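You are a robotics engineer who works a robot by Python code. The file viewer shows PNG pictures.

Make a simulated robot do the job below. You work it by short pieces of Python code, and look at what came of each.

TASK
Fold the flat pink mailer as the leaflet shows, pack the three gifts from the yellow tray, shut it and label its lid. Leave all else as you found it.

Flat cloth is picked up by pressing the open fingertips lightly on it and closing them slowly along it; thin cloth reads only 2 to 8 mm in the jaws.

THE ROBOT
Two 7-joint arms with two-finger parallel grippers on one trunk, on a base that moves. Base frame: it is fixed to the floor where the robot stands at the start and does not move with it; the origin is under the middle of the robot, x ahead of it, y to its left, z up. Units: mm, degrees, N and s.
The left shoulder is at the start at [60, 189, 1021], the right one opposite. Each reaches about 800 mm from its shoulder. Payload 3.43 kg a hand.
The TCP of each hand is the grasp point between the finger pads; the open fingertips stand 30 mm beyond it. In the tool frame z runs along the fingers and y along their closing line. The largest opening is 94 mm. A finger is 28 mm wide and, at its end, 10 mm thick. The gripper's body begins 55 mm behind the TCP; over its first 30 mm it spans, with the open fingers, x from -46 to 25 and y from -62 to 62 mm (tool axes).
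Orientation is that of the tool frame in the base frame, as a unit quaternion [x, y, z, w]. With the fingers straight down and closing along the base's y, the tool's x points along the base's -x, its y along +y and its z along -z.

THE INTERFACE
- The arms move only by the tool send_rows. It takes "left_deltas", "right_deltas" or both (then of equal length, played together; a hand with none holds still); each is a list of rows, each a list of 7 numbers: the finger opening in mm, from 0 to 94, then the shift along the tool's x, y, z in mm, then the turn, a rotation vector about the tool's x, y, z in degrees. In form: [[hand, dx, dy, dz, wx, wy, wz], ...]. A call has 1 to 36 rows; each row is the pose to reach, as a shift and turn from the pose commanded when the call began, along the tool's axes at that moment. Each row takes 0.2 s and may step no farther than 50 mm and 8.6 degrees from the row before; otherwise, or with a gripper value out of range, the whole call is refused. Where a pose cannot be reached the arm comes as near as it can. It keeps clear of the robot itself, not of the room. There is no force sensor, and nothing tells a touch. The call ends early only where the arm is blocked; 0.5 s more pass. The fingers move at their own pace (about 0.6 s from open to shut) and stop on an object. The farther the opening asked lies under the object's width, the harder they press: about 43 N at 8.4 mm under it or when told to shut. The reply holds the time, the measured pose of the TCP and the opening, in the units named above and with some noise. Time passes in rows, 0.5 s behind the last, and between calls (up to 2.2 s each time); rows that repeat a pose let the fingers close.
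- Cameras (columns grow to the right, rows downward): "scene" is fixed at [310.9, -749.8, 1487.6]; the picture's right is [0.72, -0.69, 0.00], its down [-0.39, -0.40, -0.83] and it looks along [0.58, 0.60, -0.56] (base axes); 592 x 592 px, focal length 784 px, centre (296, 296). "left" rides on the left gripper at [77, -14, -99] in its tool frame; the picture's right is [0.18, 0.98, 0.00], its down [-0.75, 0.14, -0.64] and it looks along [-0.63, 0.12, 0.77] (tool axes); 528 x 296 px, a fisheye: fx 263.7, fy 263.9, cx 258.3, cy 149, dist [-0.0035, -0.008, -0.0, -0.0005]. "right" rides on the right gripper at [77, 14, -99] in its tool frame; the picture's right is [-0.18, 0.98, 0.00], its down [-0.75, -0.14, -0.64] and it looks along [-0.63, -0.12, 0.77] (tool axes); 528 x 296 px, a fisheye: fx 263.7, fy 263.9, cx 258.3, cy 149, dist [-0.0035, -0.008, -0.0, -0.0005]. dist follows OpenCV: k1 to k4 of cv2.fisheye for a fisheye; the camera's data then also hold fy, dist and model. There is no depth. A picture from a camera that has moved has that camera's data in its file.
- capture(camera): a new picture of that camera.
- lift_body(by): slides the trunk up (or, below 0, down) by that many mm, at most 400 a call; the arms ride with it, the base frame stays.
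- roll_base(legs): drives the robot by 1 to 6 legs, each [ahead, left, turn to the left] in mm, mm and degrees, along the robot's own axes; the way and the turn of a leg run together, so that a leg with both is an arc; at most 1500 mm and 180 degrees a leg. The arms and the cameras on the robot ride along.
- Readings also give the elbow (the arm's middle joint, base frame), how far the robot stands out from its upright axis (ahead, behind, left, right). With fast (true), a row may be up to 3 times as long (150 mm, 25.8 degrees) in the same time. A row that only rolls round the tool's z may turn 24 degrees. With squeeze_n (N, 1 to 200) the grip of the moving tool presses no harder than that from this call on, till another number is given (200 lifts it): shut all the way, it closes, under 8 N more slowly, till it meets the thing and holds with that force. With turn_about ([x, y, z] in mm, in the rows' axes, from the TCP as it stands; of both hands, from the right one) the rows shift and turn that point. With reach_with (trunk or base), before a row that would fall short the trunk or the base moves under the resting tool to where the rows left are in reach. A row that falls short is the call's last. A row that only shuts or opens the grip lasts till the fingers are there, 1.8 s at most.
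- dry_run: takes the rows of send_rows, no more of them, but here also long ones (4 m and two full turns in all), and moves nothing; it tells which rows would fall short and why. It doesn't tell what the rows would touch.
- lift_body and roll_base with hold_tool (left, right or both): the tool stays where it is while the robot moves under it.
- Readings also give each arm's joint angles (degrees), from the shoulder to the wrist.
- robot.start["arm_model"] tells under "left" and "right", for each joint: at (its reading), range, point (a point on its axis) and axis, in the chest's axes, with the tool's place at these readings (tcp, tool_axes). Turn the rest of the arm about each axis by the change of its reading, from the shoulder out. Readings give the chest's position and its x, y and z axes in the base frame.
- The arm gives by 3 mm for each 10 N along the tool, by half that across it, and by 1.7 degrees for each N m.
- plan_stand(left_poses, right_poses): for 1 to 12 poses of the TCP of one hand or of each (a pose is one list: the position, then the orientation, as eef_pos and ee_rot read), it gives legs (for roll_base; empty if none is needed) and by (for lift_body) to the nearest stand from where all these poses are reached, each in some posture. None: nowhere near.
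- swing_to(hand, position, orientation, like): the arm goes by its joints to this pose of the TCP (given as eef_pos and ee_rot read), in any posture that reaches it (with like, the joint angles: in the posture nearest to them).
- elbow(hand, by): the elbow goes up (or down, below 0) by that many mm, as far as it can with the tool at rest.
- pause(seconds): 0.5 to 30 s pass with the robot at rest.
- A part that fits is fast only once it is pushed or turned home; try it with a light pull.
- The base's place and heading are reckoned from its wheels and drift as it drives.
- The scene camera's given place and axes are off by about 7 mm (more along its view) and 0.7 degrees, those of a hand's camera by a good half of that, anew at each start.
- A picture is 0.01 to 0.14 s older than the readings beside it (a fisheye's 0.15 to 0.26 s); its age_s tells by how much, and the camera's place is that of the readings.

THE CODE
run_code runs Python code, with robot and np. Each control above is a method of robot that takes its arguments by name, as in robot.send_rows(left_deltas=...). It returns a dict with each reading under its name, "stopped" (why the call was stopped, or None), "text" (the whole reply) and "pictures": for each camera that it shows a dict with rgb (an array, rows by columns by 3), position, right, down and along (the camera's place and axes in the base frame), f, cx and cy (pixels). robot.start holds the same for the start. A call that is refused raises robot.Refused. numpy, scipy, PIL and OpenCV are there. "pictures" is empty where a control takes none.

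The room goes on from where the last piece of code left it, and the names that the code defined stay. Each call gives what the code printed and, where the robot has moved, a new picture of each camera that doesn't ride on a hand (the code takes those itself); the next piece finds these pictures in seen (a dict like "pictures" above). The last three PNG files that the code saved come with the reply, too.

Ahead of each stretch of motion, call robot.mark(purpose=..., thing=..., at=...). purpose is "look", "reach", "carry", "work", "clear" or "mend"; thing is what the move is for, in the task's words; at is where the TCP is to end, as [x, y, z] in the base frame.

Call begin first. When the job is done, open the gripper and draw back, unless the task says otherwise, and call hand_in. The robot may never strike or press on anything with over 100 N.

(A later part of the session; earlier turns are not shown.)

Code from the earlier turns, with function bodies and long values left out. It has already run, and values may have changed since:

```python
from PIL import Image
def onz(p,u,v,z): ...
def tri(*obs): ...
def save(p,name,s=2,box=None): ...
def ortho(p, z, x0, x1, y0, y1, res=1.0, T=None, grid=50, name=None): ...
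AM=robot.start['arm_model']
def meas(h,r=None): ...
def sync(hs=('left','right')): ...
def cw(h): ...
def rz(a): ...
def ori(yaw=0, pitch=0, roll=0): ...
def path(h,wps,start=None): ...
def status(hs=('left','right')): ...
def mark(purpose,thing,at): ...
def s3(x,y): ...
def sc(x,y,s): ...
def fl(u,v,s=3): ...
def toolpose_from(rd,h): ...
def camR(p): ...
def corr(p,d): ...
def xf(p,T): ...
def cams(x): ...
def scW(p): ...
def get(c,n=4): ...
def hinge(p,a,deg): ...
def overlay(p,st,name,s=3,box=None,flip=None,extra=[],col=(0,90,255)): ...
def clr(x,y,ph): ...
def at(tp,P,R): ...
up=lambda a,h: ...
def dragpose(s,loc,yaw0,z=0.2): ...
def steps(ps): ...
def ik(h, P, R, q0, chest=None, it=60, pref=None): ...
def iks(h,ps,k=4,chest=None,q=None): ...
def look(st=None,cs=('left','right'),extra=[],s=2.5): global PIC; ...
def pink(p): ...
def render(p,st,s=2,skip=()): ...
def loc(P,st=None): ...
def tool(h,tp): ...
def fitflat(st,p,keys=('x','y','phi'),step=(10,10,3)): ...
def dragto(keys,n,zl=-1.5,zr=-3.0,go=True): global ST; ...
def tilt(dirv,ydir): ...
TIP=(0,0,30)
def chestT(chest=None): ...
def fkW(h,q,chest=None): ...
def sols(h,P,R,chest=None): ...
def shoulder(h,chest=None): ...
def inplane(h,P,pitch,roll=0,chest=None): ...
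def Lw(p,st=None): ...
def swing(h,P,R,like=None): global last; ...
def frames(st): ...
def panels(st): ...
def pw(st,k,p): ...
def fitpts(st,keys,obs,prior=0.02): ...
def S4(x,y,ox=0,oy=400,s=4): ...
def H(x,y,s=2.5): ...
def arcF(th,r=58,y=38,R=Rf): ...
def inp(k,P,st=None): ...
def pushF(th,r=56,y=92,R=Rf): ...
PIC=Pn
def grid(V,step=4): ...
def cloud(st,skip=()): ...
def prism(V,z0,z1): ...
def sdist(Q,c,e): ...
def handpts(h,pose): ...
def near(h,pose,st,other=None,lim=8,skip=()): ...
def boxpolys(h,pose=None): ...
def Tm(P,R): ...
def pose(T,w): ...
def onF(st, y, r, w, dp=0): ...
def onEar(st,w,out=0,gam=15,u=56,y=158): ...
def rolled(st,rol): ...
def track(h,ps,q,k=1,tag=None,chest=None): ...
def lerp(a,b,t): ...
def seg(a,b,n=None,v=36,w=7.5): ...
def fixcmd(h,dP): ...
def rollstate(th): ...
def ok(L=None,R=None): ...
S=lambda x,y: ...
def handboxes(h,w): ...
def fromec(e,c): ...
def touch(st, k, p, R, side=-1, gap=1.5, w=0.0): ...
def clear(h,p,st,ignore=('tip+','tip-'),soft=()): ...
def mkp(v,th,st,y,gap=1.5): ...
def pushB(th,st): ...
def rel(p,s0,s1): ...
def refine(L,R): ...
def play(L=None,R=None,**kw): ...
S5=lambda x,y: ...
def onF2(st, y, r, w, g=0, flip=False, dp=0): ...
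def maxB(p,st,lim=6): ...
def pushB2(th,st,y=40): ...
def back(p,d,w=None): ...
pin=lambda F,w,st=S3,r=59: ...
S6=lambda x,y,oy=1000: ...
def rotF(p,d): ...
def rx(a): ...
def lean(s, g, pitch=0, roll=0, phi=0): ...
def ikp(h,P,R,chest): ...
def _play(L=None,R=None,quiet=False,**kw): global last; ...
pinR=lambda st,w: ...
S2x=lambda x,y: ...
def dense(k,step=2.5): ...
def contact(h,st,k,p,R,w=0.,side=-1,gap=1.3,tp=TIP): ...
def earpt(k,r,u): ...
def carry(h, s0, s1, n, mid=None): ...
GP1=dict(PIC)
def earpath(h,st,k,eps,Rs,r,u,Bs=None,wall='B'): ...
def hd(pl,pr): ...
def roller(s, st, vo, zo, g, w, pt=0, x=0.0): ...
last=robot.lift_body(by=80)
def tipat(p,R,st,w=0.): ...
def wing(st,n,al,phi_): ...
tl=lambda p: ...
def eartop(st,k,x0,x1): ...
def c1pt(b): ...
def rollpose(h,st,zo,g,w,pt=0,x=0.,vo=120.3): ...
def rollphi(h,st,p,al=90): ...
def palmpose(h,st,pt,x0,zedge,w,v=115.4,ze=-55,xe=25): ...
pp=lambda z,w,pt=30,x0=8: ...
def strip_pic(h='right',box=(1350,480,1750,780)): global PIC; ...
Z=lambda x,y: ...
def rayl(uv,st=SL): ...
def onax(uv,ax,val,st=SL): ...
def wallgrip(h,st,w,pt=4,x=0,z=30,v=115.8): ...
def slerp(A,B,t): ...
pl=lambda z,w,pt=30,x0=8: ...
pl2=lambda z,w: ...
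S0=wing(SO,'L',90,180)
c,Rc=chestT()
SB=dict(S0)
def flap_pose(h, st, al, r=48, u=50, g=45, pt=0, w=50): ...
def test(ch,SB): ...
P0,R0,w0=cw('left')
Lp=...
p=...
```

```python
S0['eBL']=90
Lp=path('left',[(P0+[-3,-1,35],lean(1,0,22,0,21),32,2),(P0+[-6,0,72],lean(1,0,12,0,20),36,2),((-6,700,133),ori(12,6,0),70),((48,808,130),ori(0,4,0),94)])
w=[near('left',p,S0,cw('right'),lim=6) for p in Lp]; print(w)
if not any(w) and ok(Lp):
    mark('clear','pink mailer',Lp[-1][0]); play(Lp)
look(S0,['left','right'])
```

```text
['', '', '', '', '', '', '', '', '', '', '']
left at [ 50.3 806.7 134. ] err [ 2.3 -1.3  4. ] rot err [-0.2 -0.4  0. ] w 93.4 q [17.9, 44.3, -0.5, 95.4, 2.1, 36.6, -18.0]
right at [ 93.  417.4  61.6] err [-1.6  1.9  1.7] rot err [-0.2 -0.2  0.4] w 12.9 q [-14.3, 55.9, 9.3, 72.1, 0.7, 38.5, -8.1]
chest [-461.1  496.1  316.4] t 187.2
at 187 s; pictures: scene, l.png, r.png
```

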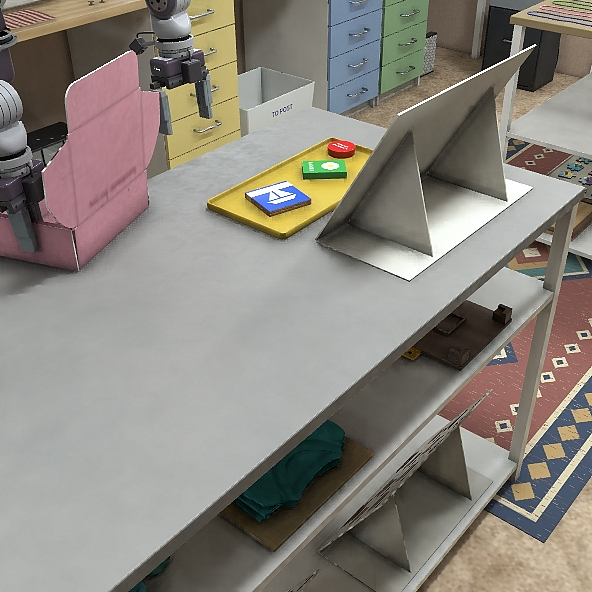

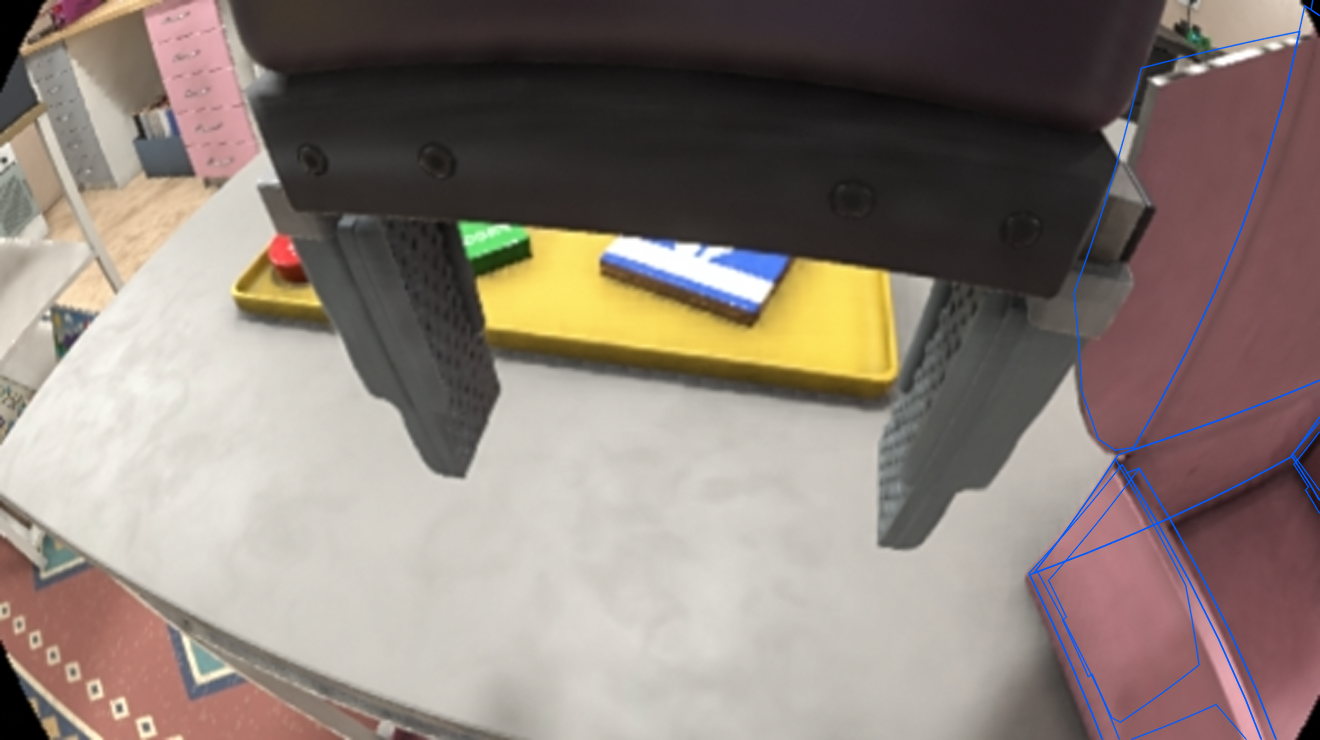

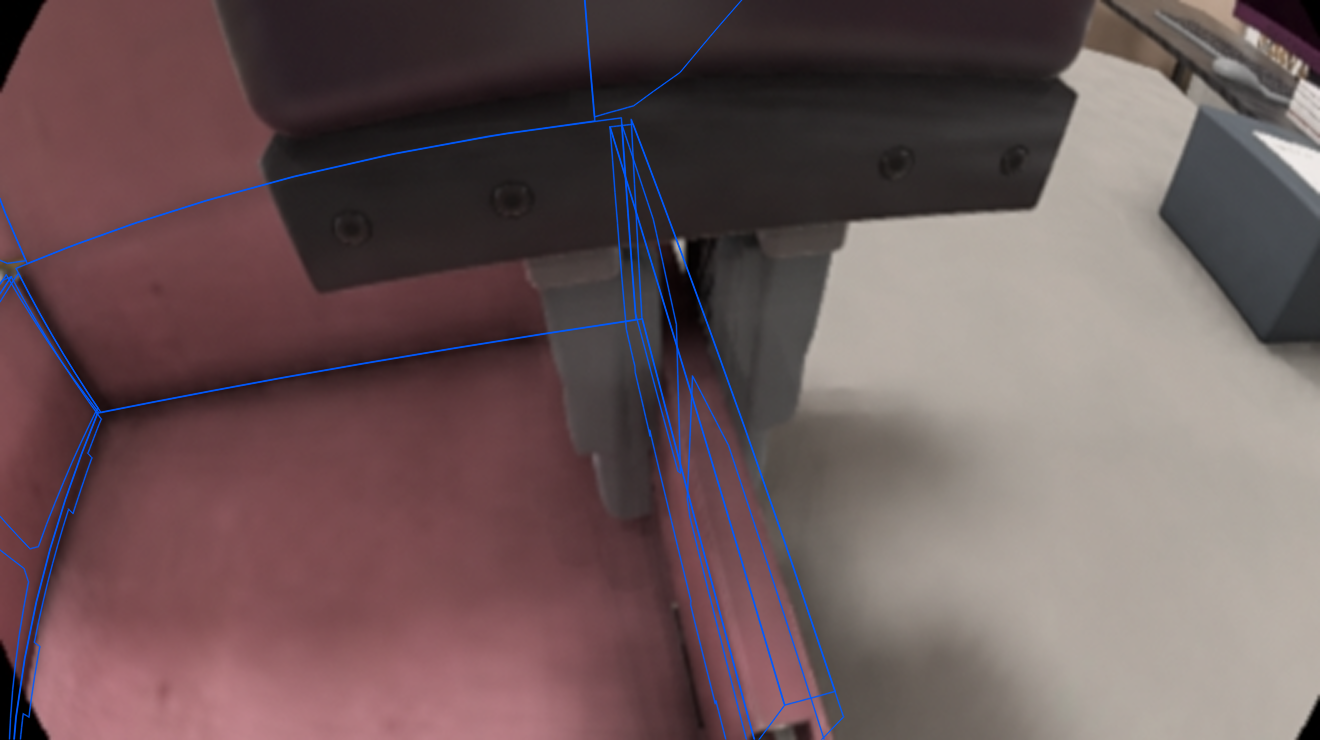

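```python
GP2=dict(PIC); HR0=meas('right')
mark('reach','gifts in the yellow tray',(184,913,132))
last=robot.roll_base(legs=[[133,109,0]],hold_tool='right')
print(last['text']); status(); 
print('right shift',meas('right')[0]-HR0[0])
sync()
look(S0,['scene','left','right'])
```

```text
time: 191.4
left_eef_pos: [1232.0, 265.0, 933.9]
left_ee_rot: [0.68, 0.732, -0.026, 0.028]
left_width: 93.4
left_joint angles: [17.8, 44.3, -0.5, 95.4, 2.0, 36.6, -17.8]
left_elbow: [1158.2, 471.2, 1324.2]
right_eef_pos: [733.0, 322.6, 859.5]
right_ee_rot: [0.541, 0.84, -0.021, 0.029]
right_width: 12.9
right_joint angles: [-2.3, 31.6, 24.6, 105.7, 5.2, 14.1, -24.6]
right_elbow: [717.3, 451.1, 1311.3]
trunk travel left (down, up): [-690.0, 300.0]
robot x, y, heading: [880.2, 752.9, -87.6]
stands out: [547.0, 256.0, 390.0, 259.0]
chest position: [883.7, 753.1, 1117.4]
chest axes: [[0.0428, -0.9991, -0.0018], [0.9991, 0.0428, -0.0008], [0.0008, -0.0018, 1.0]]
left at [185.9 906.8 133.9] err [137.9  98.8   3.9] rot err [ 0.  -0.4  0. ] w 93.4 q [17.8, 44.3, -0.5, 95.4, 2.0, 36.6, -17.8]
right at [ 91.9 413.4  59.5] err [-2.7 -2.1 -0.4] rot err [-0.2 -0.2  0.2] w 12.9 q [-2.3, 31.6, 24.6, 105.7, 5.2, 14.1, -24.6]
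chest [-326.4  595.2  317.4] t 191.4
right shift [-1.1 -4.  -2.1]
at 191 s; pictures: scene, s.png, l.png, r.png
```

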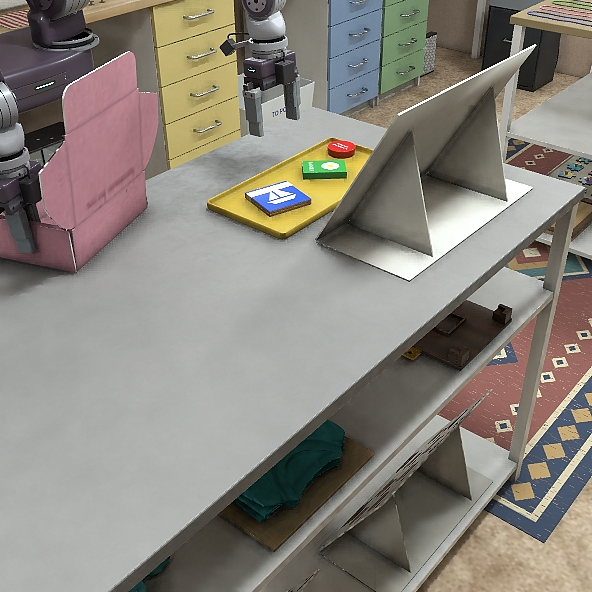

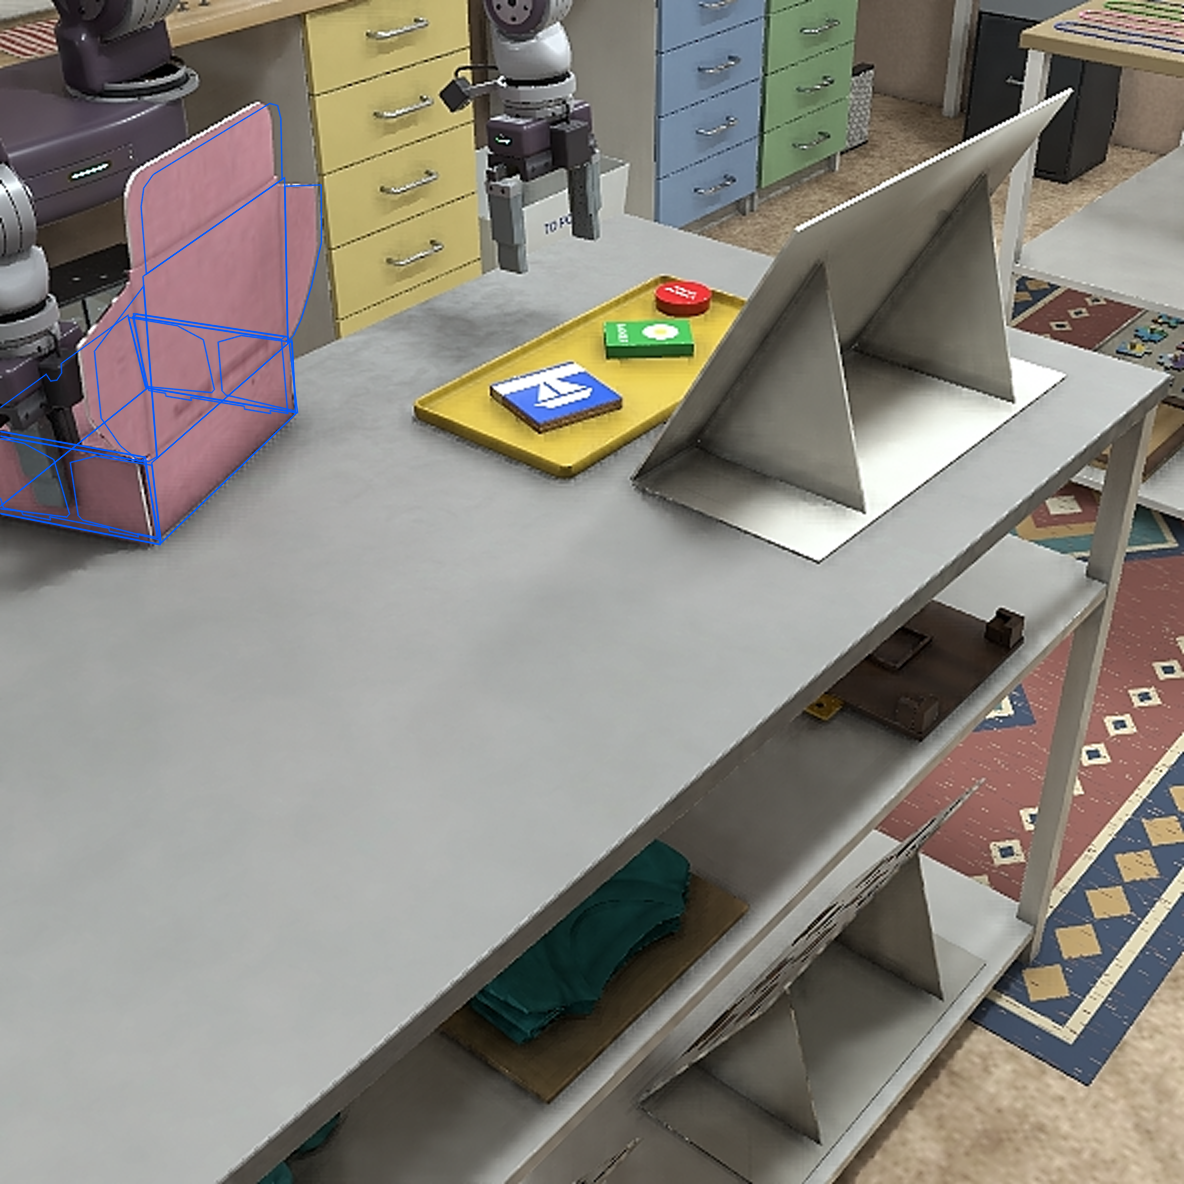

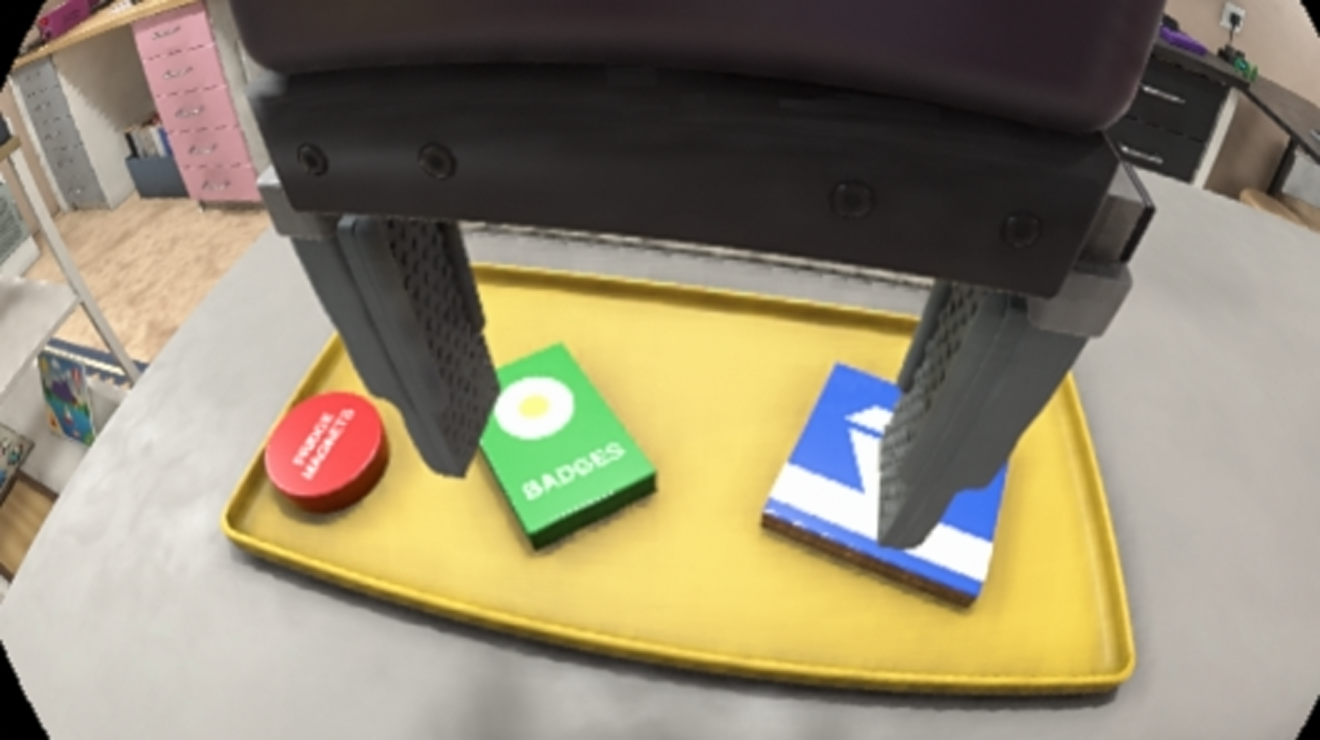

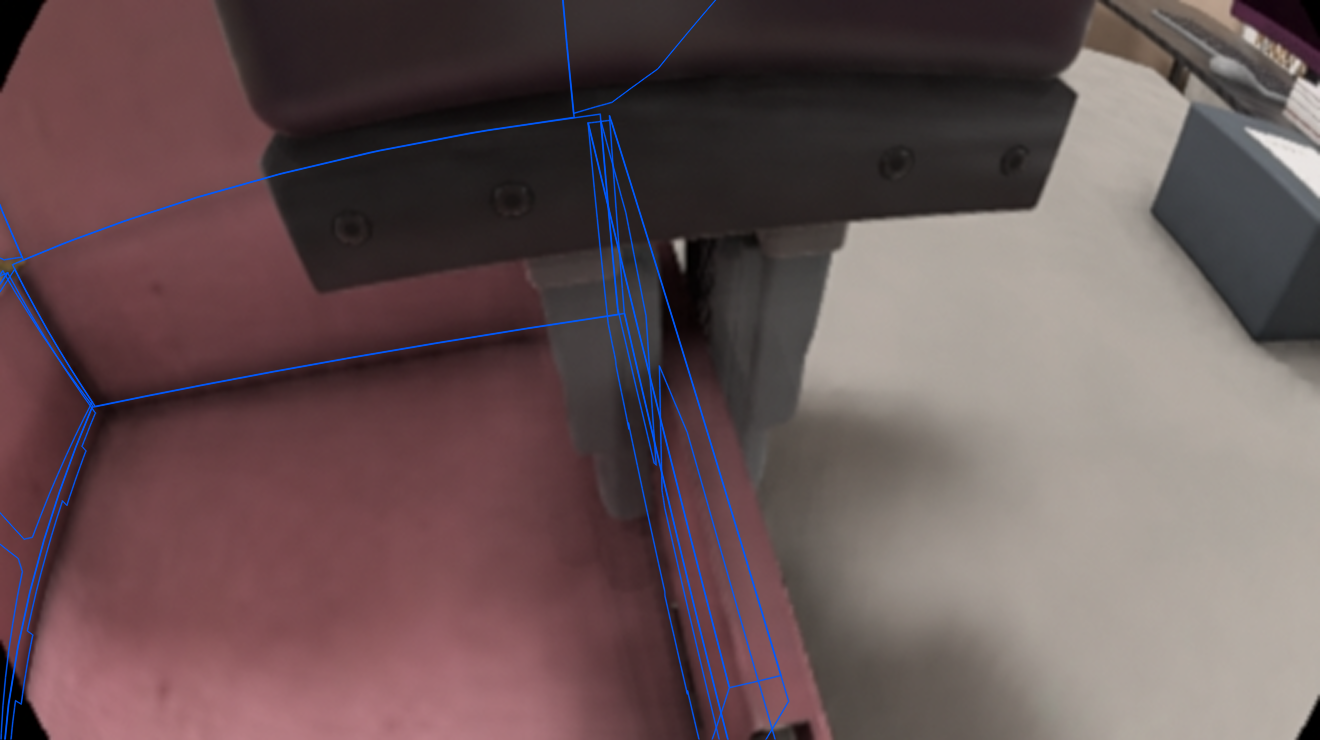

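```python
GP3=dict(PIC)
S7=lambda x,y:(200+(x+.5)/7-.5,125+(y+.5)/7-.5)
for n,s_,l_ in [('c NR',(316,478),(977,593)),('c NL',(601,390),(762,512)),('c FL',(778,515),(838,364)),('p 1',(713,252),(529,534)),('p 2',(723,335),(656,470)),('p 3',(1029,324),(561,344)),('tin',(991,150),(325,445)),('p2 bottom',(724,380),(656,489)),('cNR bottom',(317,510),(972,607))]:
    print(n,*tri((PIC['scene'],*S7(*s_)),(PIC['left'],*H(*l_))))
a=ortho(PIC['left'],16,160,380,730,1120,res=0.4); b=ortho(GP2['left'],16,160,380,730,1120,res=0.4); c=ortho(PIC['scene'],16,160,380,730,1120,res=0.4)
Image.fromarray(np.concatenate([a,b,c],1)).save('a.png')
```

```text
c NR [210. 795.  15.] [1.0, 1.0]
c NL [235.8 880.2  15.7] [2.1, 2.1]
c FL [320.1 851.9  16.1] [2.4, 2.4]
p 1 [208.5 962.4  19.1] [2.1, 2.1]
p 2 [245.2 922.2  19.4] [1.8, 1.8]
p 3 [307.2 979.2  19.1] [3.0, 3.0]
tin [ 228.8 1066.3   19. ] [3.5, 3.5]
p2 bottom [245.4 922.3   5.8] [1.8, 1.8]
cNR bottom [209.4 794.    5.7] [2.1, 2.1]
at 191 s; pictures: a.png
```

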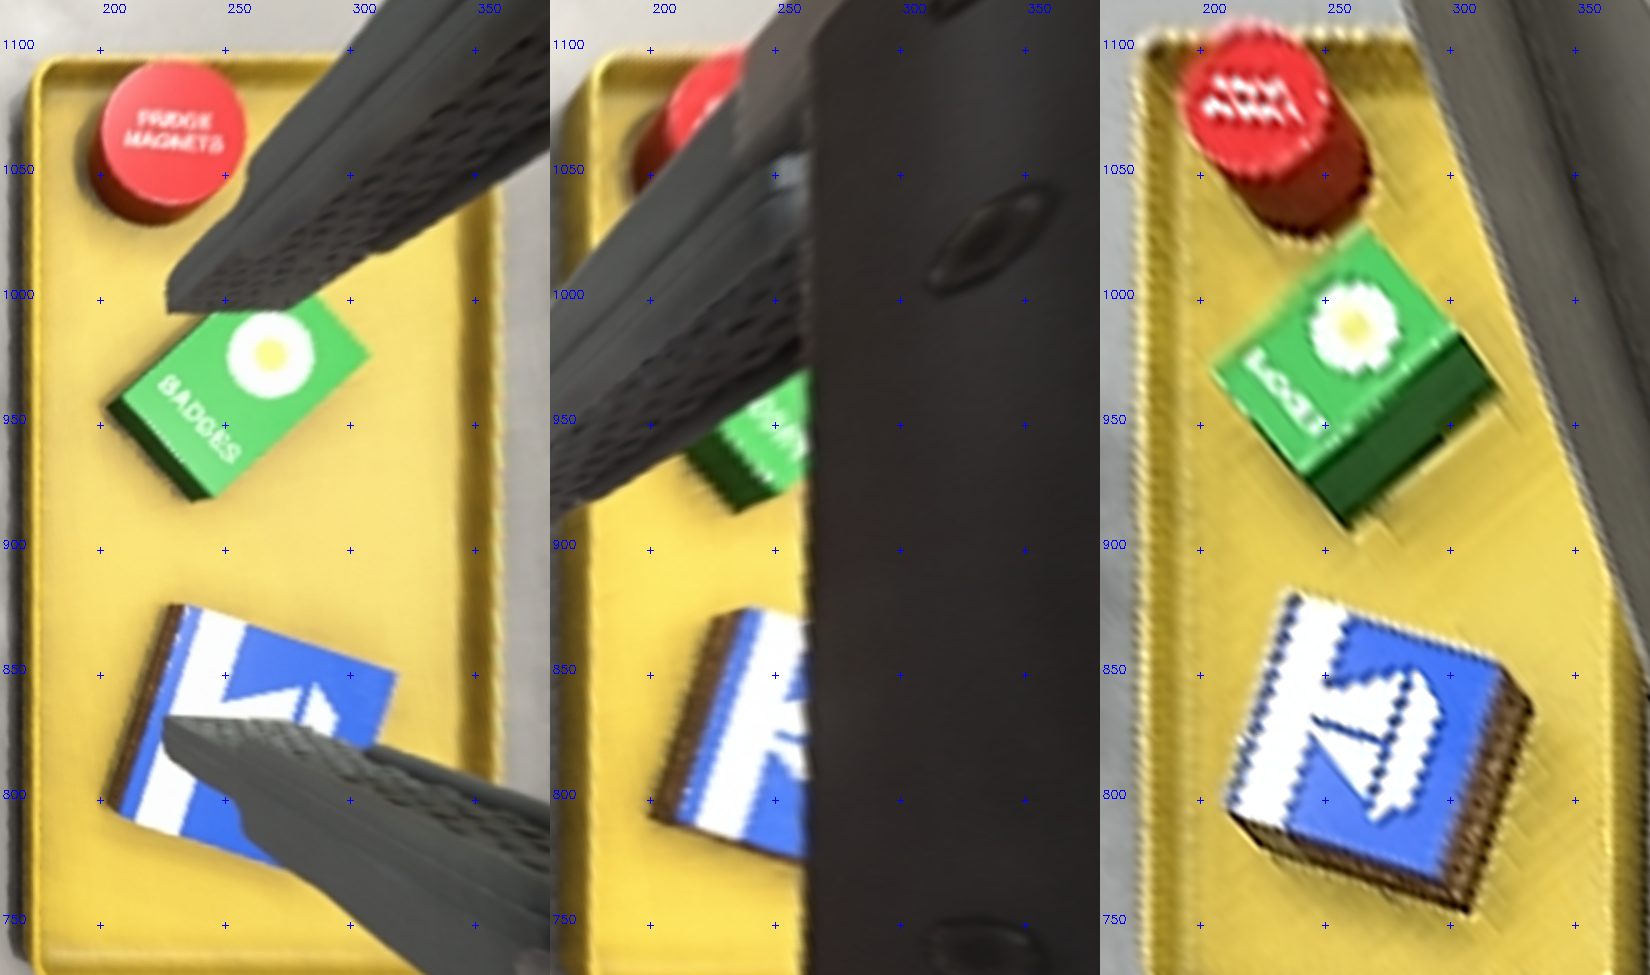

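```python
S1=dict(S0); S1['x']-=1.1; S1['y']-=4.0
S2=dict(S1,x=165,y=555,phi=0)
p0=cw('right'); Rp=[];sts=[]
for t in np.arange(1,8)/7:
    u=0.5*t+0.5*t*t*(3-2*t); s=lerp(S1,S2,u); sts.append(s); P,R,w=rel(p0,S1,s); Rp.append((P+[0,0,1.2*np.sin(np.pi*t)+0.5*t],R,w))
CC=np.array([263.7,822.7]); 
Lp=path('left',[((235,850,105),ori(-11,1,0),94,3),((CC[0],CC[1],60),ori(-17.5,0,0),94,4)])
wl=[near('left',p,s,r,lim=8) for p,s,r in zip(Lp,sts,Rp)]; print(wl)
wr=[near('right',p,None,lim=8) for p in Rp]; print(wr)
print([ (np.array([pw(s,'base',(78.75,120.3))[:2] for s in sts])).round().tolist()])
iks('right',Rp,2); print(ok(Lp,Rp))
```

```text
['', '', '', '', '', '', 'tip+/gifts:4 tip-/gifts:4']
['', '', '', '', '', '', '']
[[[104.0, 663.0], [127.0, 666.0], [153.0, 669.0], [181.0, 671.0], [207.0, 673.0], [229.0, 675.0], [244.0, 675.0]]]
right 1 [108. 419.  61.] [ -4.  35.  21. 104.   3.  16. -16.] 0.0
right 3 [131. 429.  61.] [-5. 37. 21. 98.  0. 20. -5.] 0.0
right 5 [152. 439.  60.] [-7. 39. 22. 92. -1. 24.  5.] 0.0
right 6 [158. 443.  60.] [-7. 40. 22. 89. -1. 25.  7.] 0.0
True
at 191 s; pictures: scene
```

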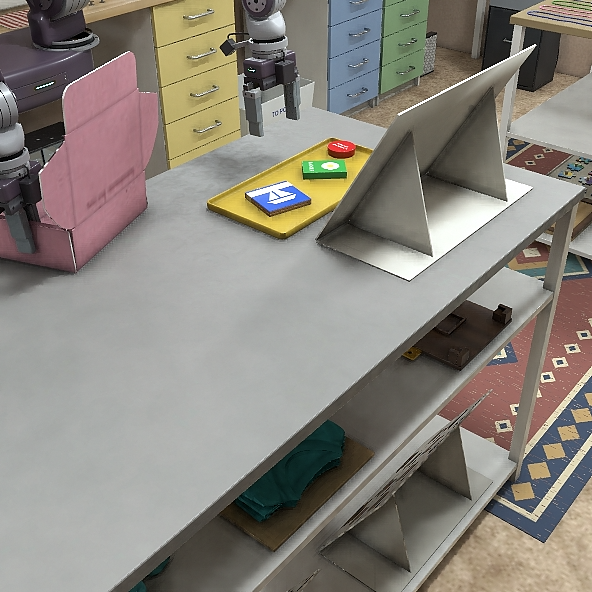

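```python
mark('carry','pink mailer',Rp[-1][0]); play(Lp,Rp)
def rect(c,a,b,yaw,z): return [np.array([*c,0])+rz(yaw)@np.array([sx*a/2,sy*b/2,0])+[0,0,z] for sx,sy in((1,1),(1,-1),(-1,-1),(-1,1))]
look(S2,['scene','left','right'],extra=[rect(CC,88.5,88.5,-17.5,15)])
```

```text
left at [262.4 819.7  60.8] err [-1.3 -3.   0.8] rot err [0.1 0.1 0.1] w 93.4 q [6.0, 65.7, -3.4, 70.5, 0.0, 47.2, -21.7]
right at [158.8 438.4  62.3] err [ 0.7 -4.7  2.3] rot err [-0.1 -0.1 -0.1] w 12.9 q [-6.7, 40.7, 18.6, 92.2, -1.7, 24.1, 7.3]
chest [-326.3  594.4  316.5] t 193.7
at 194 s; pictures: scene, s.png, l.png, r.png
```

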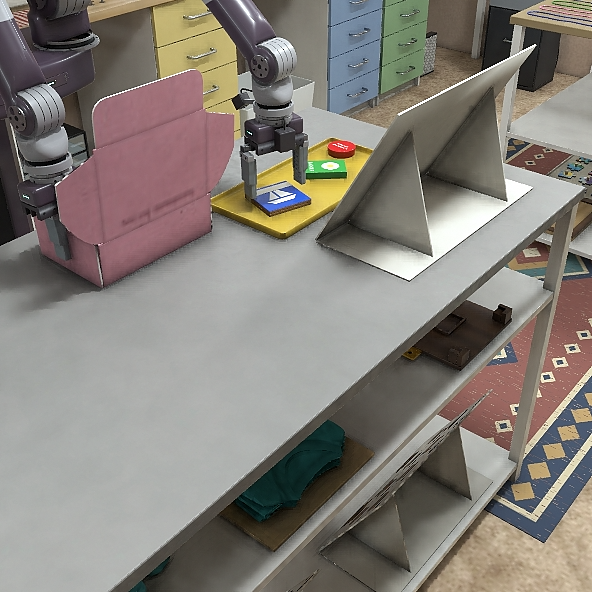

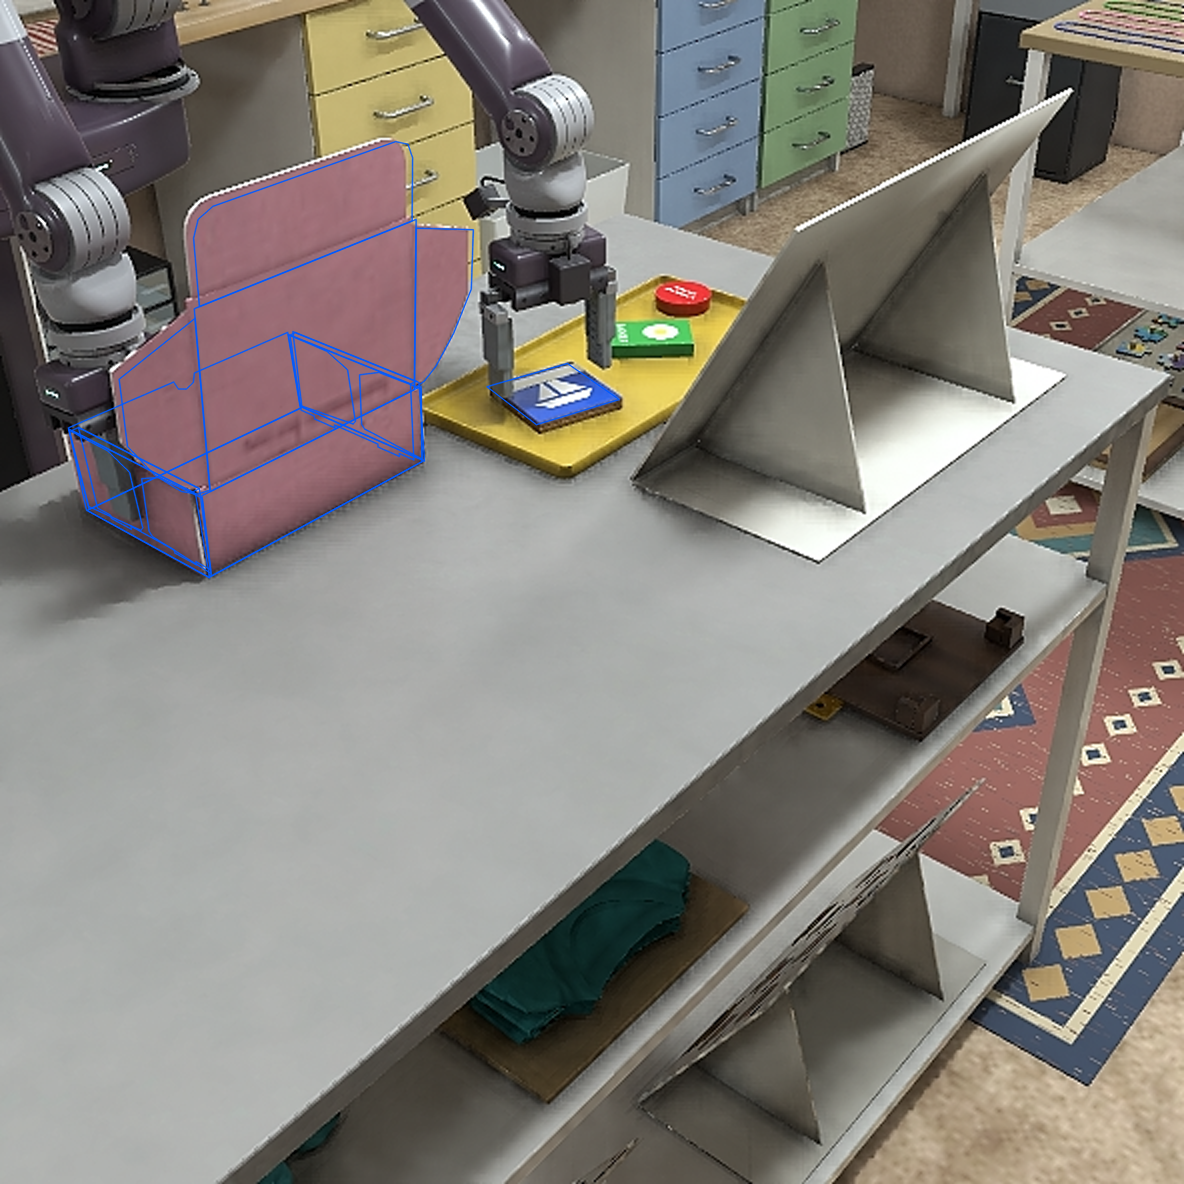

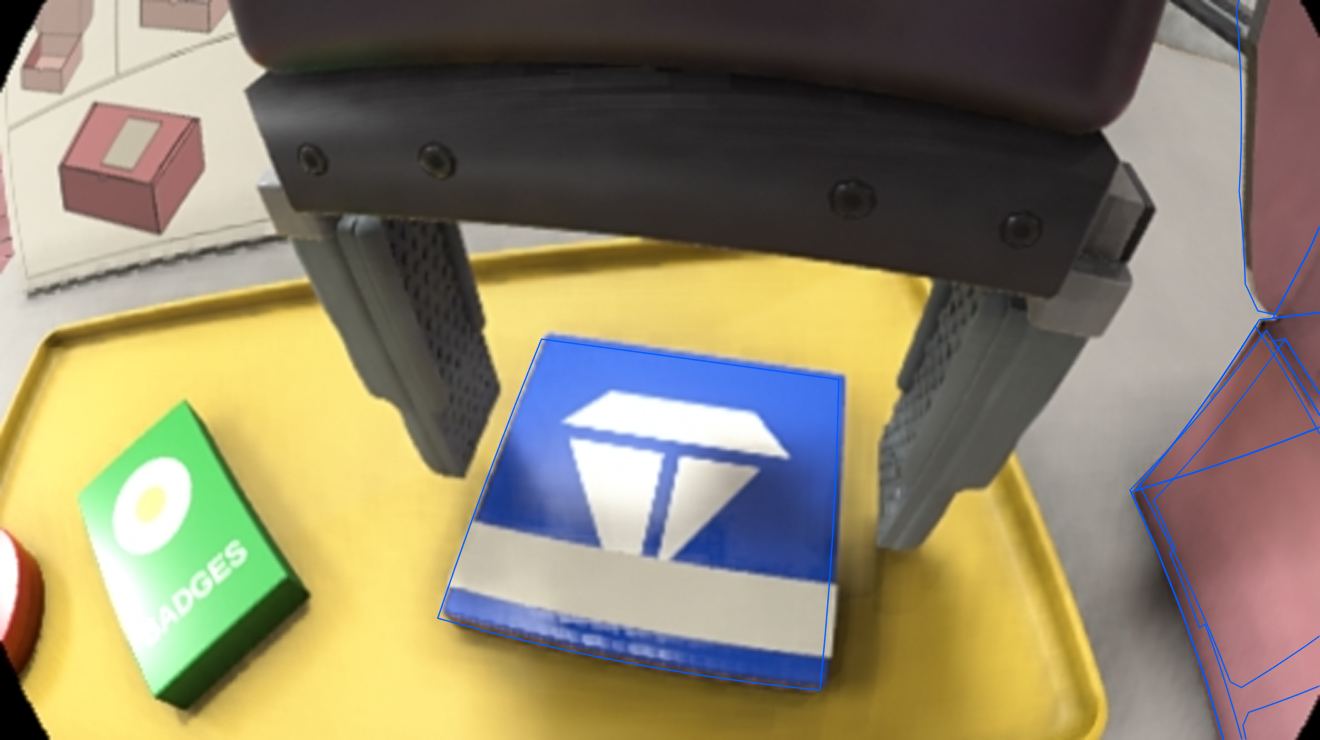

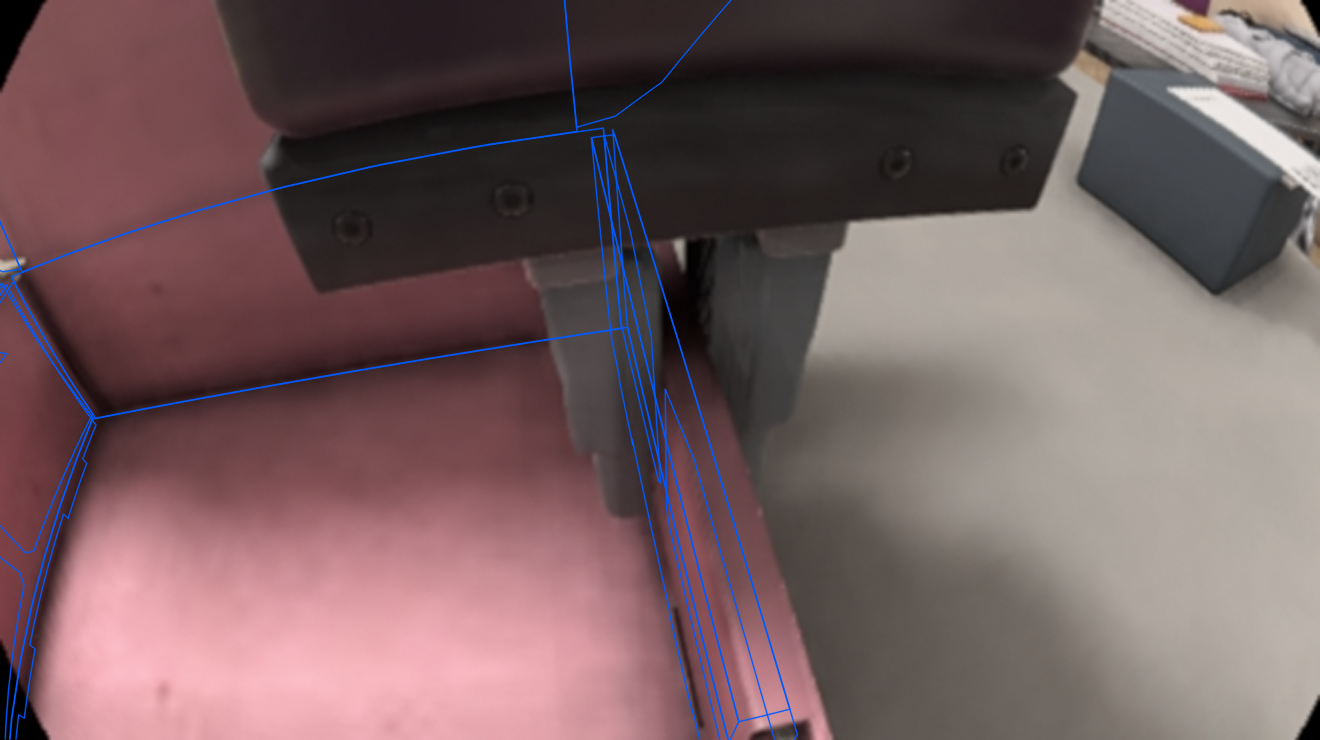

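```python
GP4=dict(PIC); p=PIC['left']; P,R,w=meas('left')
for n,a,b in [('FL',(838,364),(549,333)),('NL',(762,512),(443,610)),('NR',(977,593),(829,678)),('p2',(656,470),(286,569)),('p3',(561,344),(185,401)),('p1',(529,534),(157,693))]:
    print(n,*tri((GP3['left'],*H(*a)),(p,*H(*b))))
tips=[R.T@(onz(p,*H(*a),P[2]-30)-P) for a in((464,477),(499,392),(879,543),(879,445))]; print(np.round(tips,1))
for z in(13,15):
    cs=np.array([onz(p,*H(*a),z) for a in((549,333),(845,377),(829,678),(443,610))]); print(z,np.round((cs-P)@R,1).tolist(),cs.mean(0))
ortho(p,14,190,340,750,900,res=0.15,name='a.png',grid=10)
```

```text
FL [323.3 849.5  11.9] [0.8, 0.8]
NL [238.5 878.5   9.4] [0.4, 0.4]
NR [212.2 790.3   8.5] [1.0, 1.0]
p2 [248.1 921.9  14.5] [0.9, 0.9]
p3 [309.1 978.5  14.8] [0.6, 0.6]
p1 [211.  963.2  12.6] [0.7, 0.7]
[[ 13.3  46.4  30.1]
 [-12.2  46.2  30. ]
 [ 13.4 -48.7  30. ]
 [-12.6 -48.6  29.9]]
13 [[-49.1, 46.7, 47.8], [-47.5, -43.3, 47.7], [40.4, -43.2, 47.8], [41.0, 47.7, 47.9]] [266.6 820.5  13. ]
15 [[-47.4, 45.9, 45.8], [-45.8, -42.9, 45.7], [40.9, -42.8, 45.8], [41.5, 46.9, 45.9]] [265.5 820.6  15. ]
at 194 s; pictures: a.png
```

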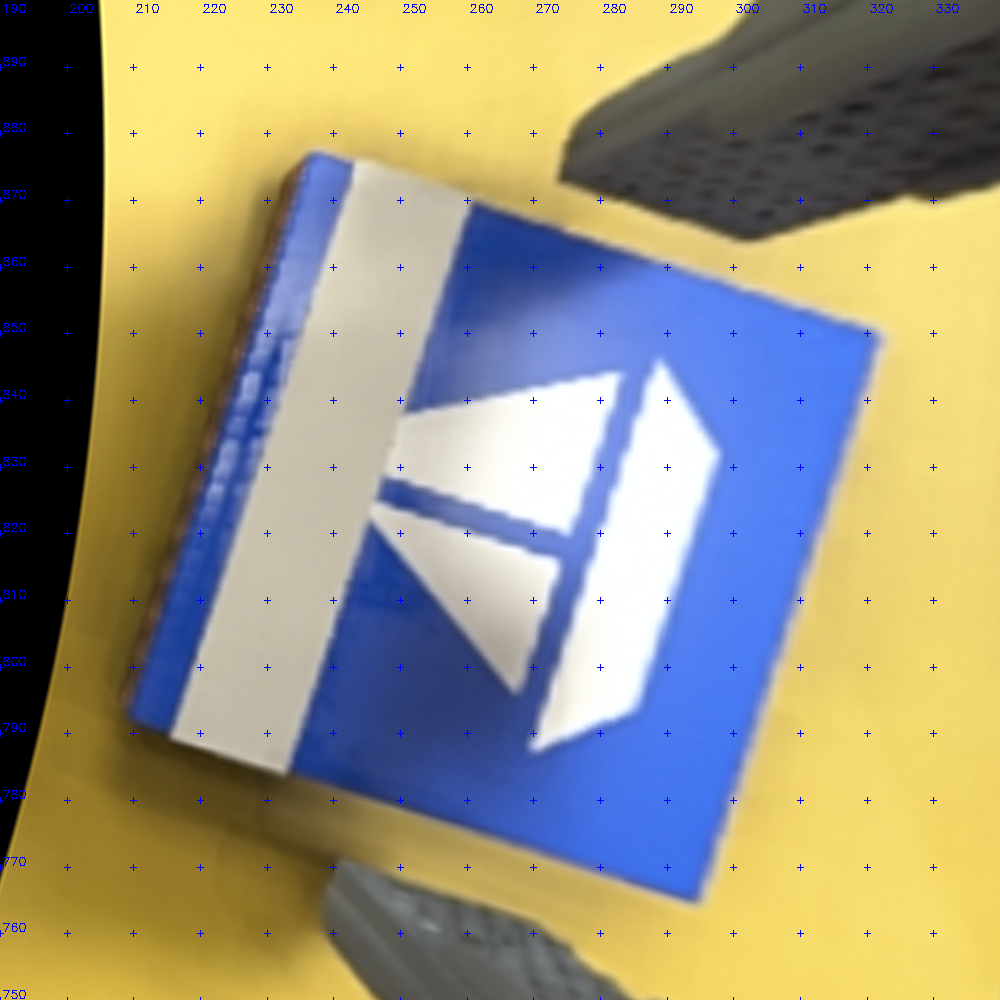

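```python
S2.update(x=165.7,y=551.0,B=87,lid=-1)
def swingprev(h,q0,q1,st,other=None,w=50,n=10,lim=25):
    for t in np.linspace(0,1,n+1):
        q=np.array(q0)+(np.array(q1)-np.array(q0))*t; P,R=fkW(h,q); print(round(t,1),P.round(),R[:,2].round(2),near(h,(P,R,w),st,other,lim=lim))
pR=(np.array([175,300,160.]),lean(-1,12,8,-20),50)
qa,e=ik('right',pR[0],pR[1],np.array(last['right_joint angles'])); print(qa.round(),e)
for g in(50,60):
    f0=flap_pose('right',S2,0,g=g); pre=back((f0[0]+[25,0,0],f0[1],50),50)
    qb,e=ik('right',pre[0],pre[1],np.array([15,60,15,60,-130,-70,50.])); print(g,pre[0].round(),qb.round(),e)
    for al in(0,90,170): 
        f=flap_pose('right',S2,al,g=g); print('  ',al,f[0].round(),ik('right',f[0],f[1],qb)[0].round())
swingprev('right',qa,qb,S2)
```

```text
[ 17.  33.  17.  86.  21.  43. -53.] 0.004044483878012553
50 [313. 324. 167.] [  21.   91.  -12.   20. -133.  -96.   69.] 29.267787027196952
   0 [288. 363. 135.] [  18.   95.  -12.   20. -133.  -96.   68.]
   90 [229. 409. 138.] [  15.   55.   22.   52. -131.  -77.   50.]
   170 [267. 458. 136.] [   9.   61.   21.   39. -130.  -78.   59.]
60 [313. 318. 154.] [  23.   95.  -12.   20. -125.  -98.   66.] 39.14680924232068
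   0 [288. 362. 129.] [  20.   98.  -12.   20. -125.  -98.   66.]
   90 [229. 408. 133.] [  17.   60.   23.   46. -125.  -84.   47.]
   170 [267. 457. 130.] [  11.   67.   22.   32. -122.  -85.   57.]
0.0 [175. 300. 160.] [ 0.1  0.2 -1. ] 
0.1 [238. 231. 160.] [ 0.3 -0.1 -0.9] 
0.2 [305. 182. 181.] [ 0.6 -0.2 -0.8] 
0.3 [367. 159. 217.] [ 0.8 -0.3 -0.6] 
0.4 [415. 166. 254.] [ 0.9 -0.2 -0.4] 
0.5 [444. 196. 282.] [ 1.  -0.  -0.2] 
0.6 [450. 240. 291.] [ 1.   0.3 -0.1] 
0.7 [433. 286. 278.] [ 0.8  0.5 -0.1] 
0.8 [397. 320. 245.] [ 0.7  0.7 -0.2] 
0.9 [347. 336. 201.] [ 0.4  0.8 -0.4] 
1.0 [287. 330. 157.] [ 0.1  0.8 -0.5] tip+/dR:10
at 194 s; pictures: none, as the robot has not moved
```

```python
Pm,Rm,_=meas('left'); Pc,Rc_,_=cw('left')
dL=Rm@np.array([-3.5,3.0,0]); 
Lp=path('left',[(Pc+dL+[0,0,-13.5],Rc_,94,2)])
P0,R0,w0=cw('right')
Rp=path('right',[(P0+[0,0,-2.2],R0,w0,1),(P0+[0,0,-2.2],R0,32,1),(P0+[-2,0,18],R0,34,1),(P0+[-5,0,62],lean(-1,0,5,0),38,1),((160,370,145),lean(-1,6,8,-10),20,2),((175,300,160),lean(-1,12,8,-20),10,2)])
wr=[near('right',p,S2,lim=6) for p in Rp[2:]]; print(wr)
if not any(wr[1:]) and ok(Lp,Rp):
    mark('reach','coasters (gift)',Lp[-1][0]); play(Lp,Rp)
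look(S2,['left','right'])
GP5=dict(PIC); p=PIC['left']; P,R,w=meas('left')
ortho(p,14,190,340,750,900,res=0.15,name='a.png',grid=10)
```

```text
['', '', '', '', '', '']
left at [266.3 823.7  46.3] err [-1.6 -0.8 -0.2] rot err [0.1 0.1 0.1] w 93.4 q [6.3, 68.5, -3.5, 67.7, 0.0, 47.3, -22.0]
right at [175.4 297.1 161.3] err [ 0.4 -2.9  1.3] rot err [ 0.2 -0.1  0. ] w 10.1 q [17.8, 33.9, 14.1, 87.4, 21.2, 42.8, -54.2]
chest [-326.7  594.2  316.5] t 195.9
at 196 s; pictures: scene, l.png, r.png, a.png
```

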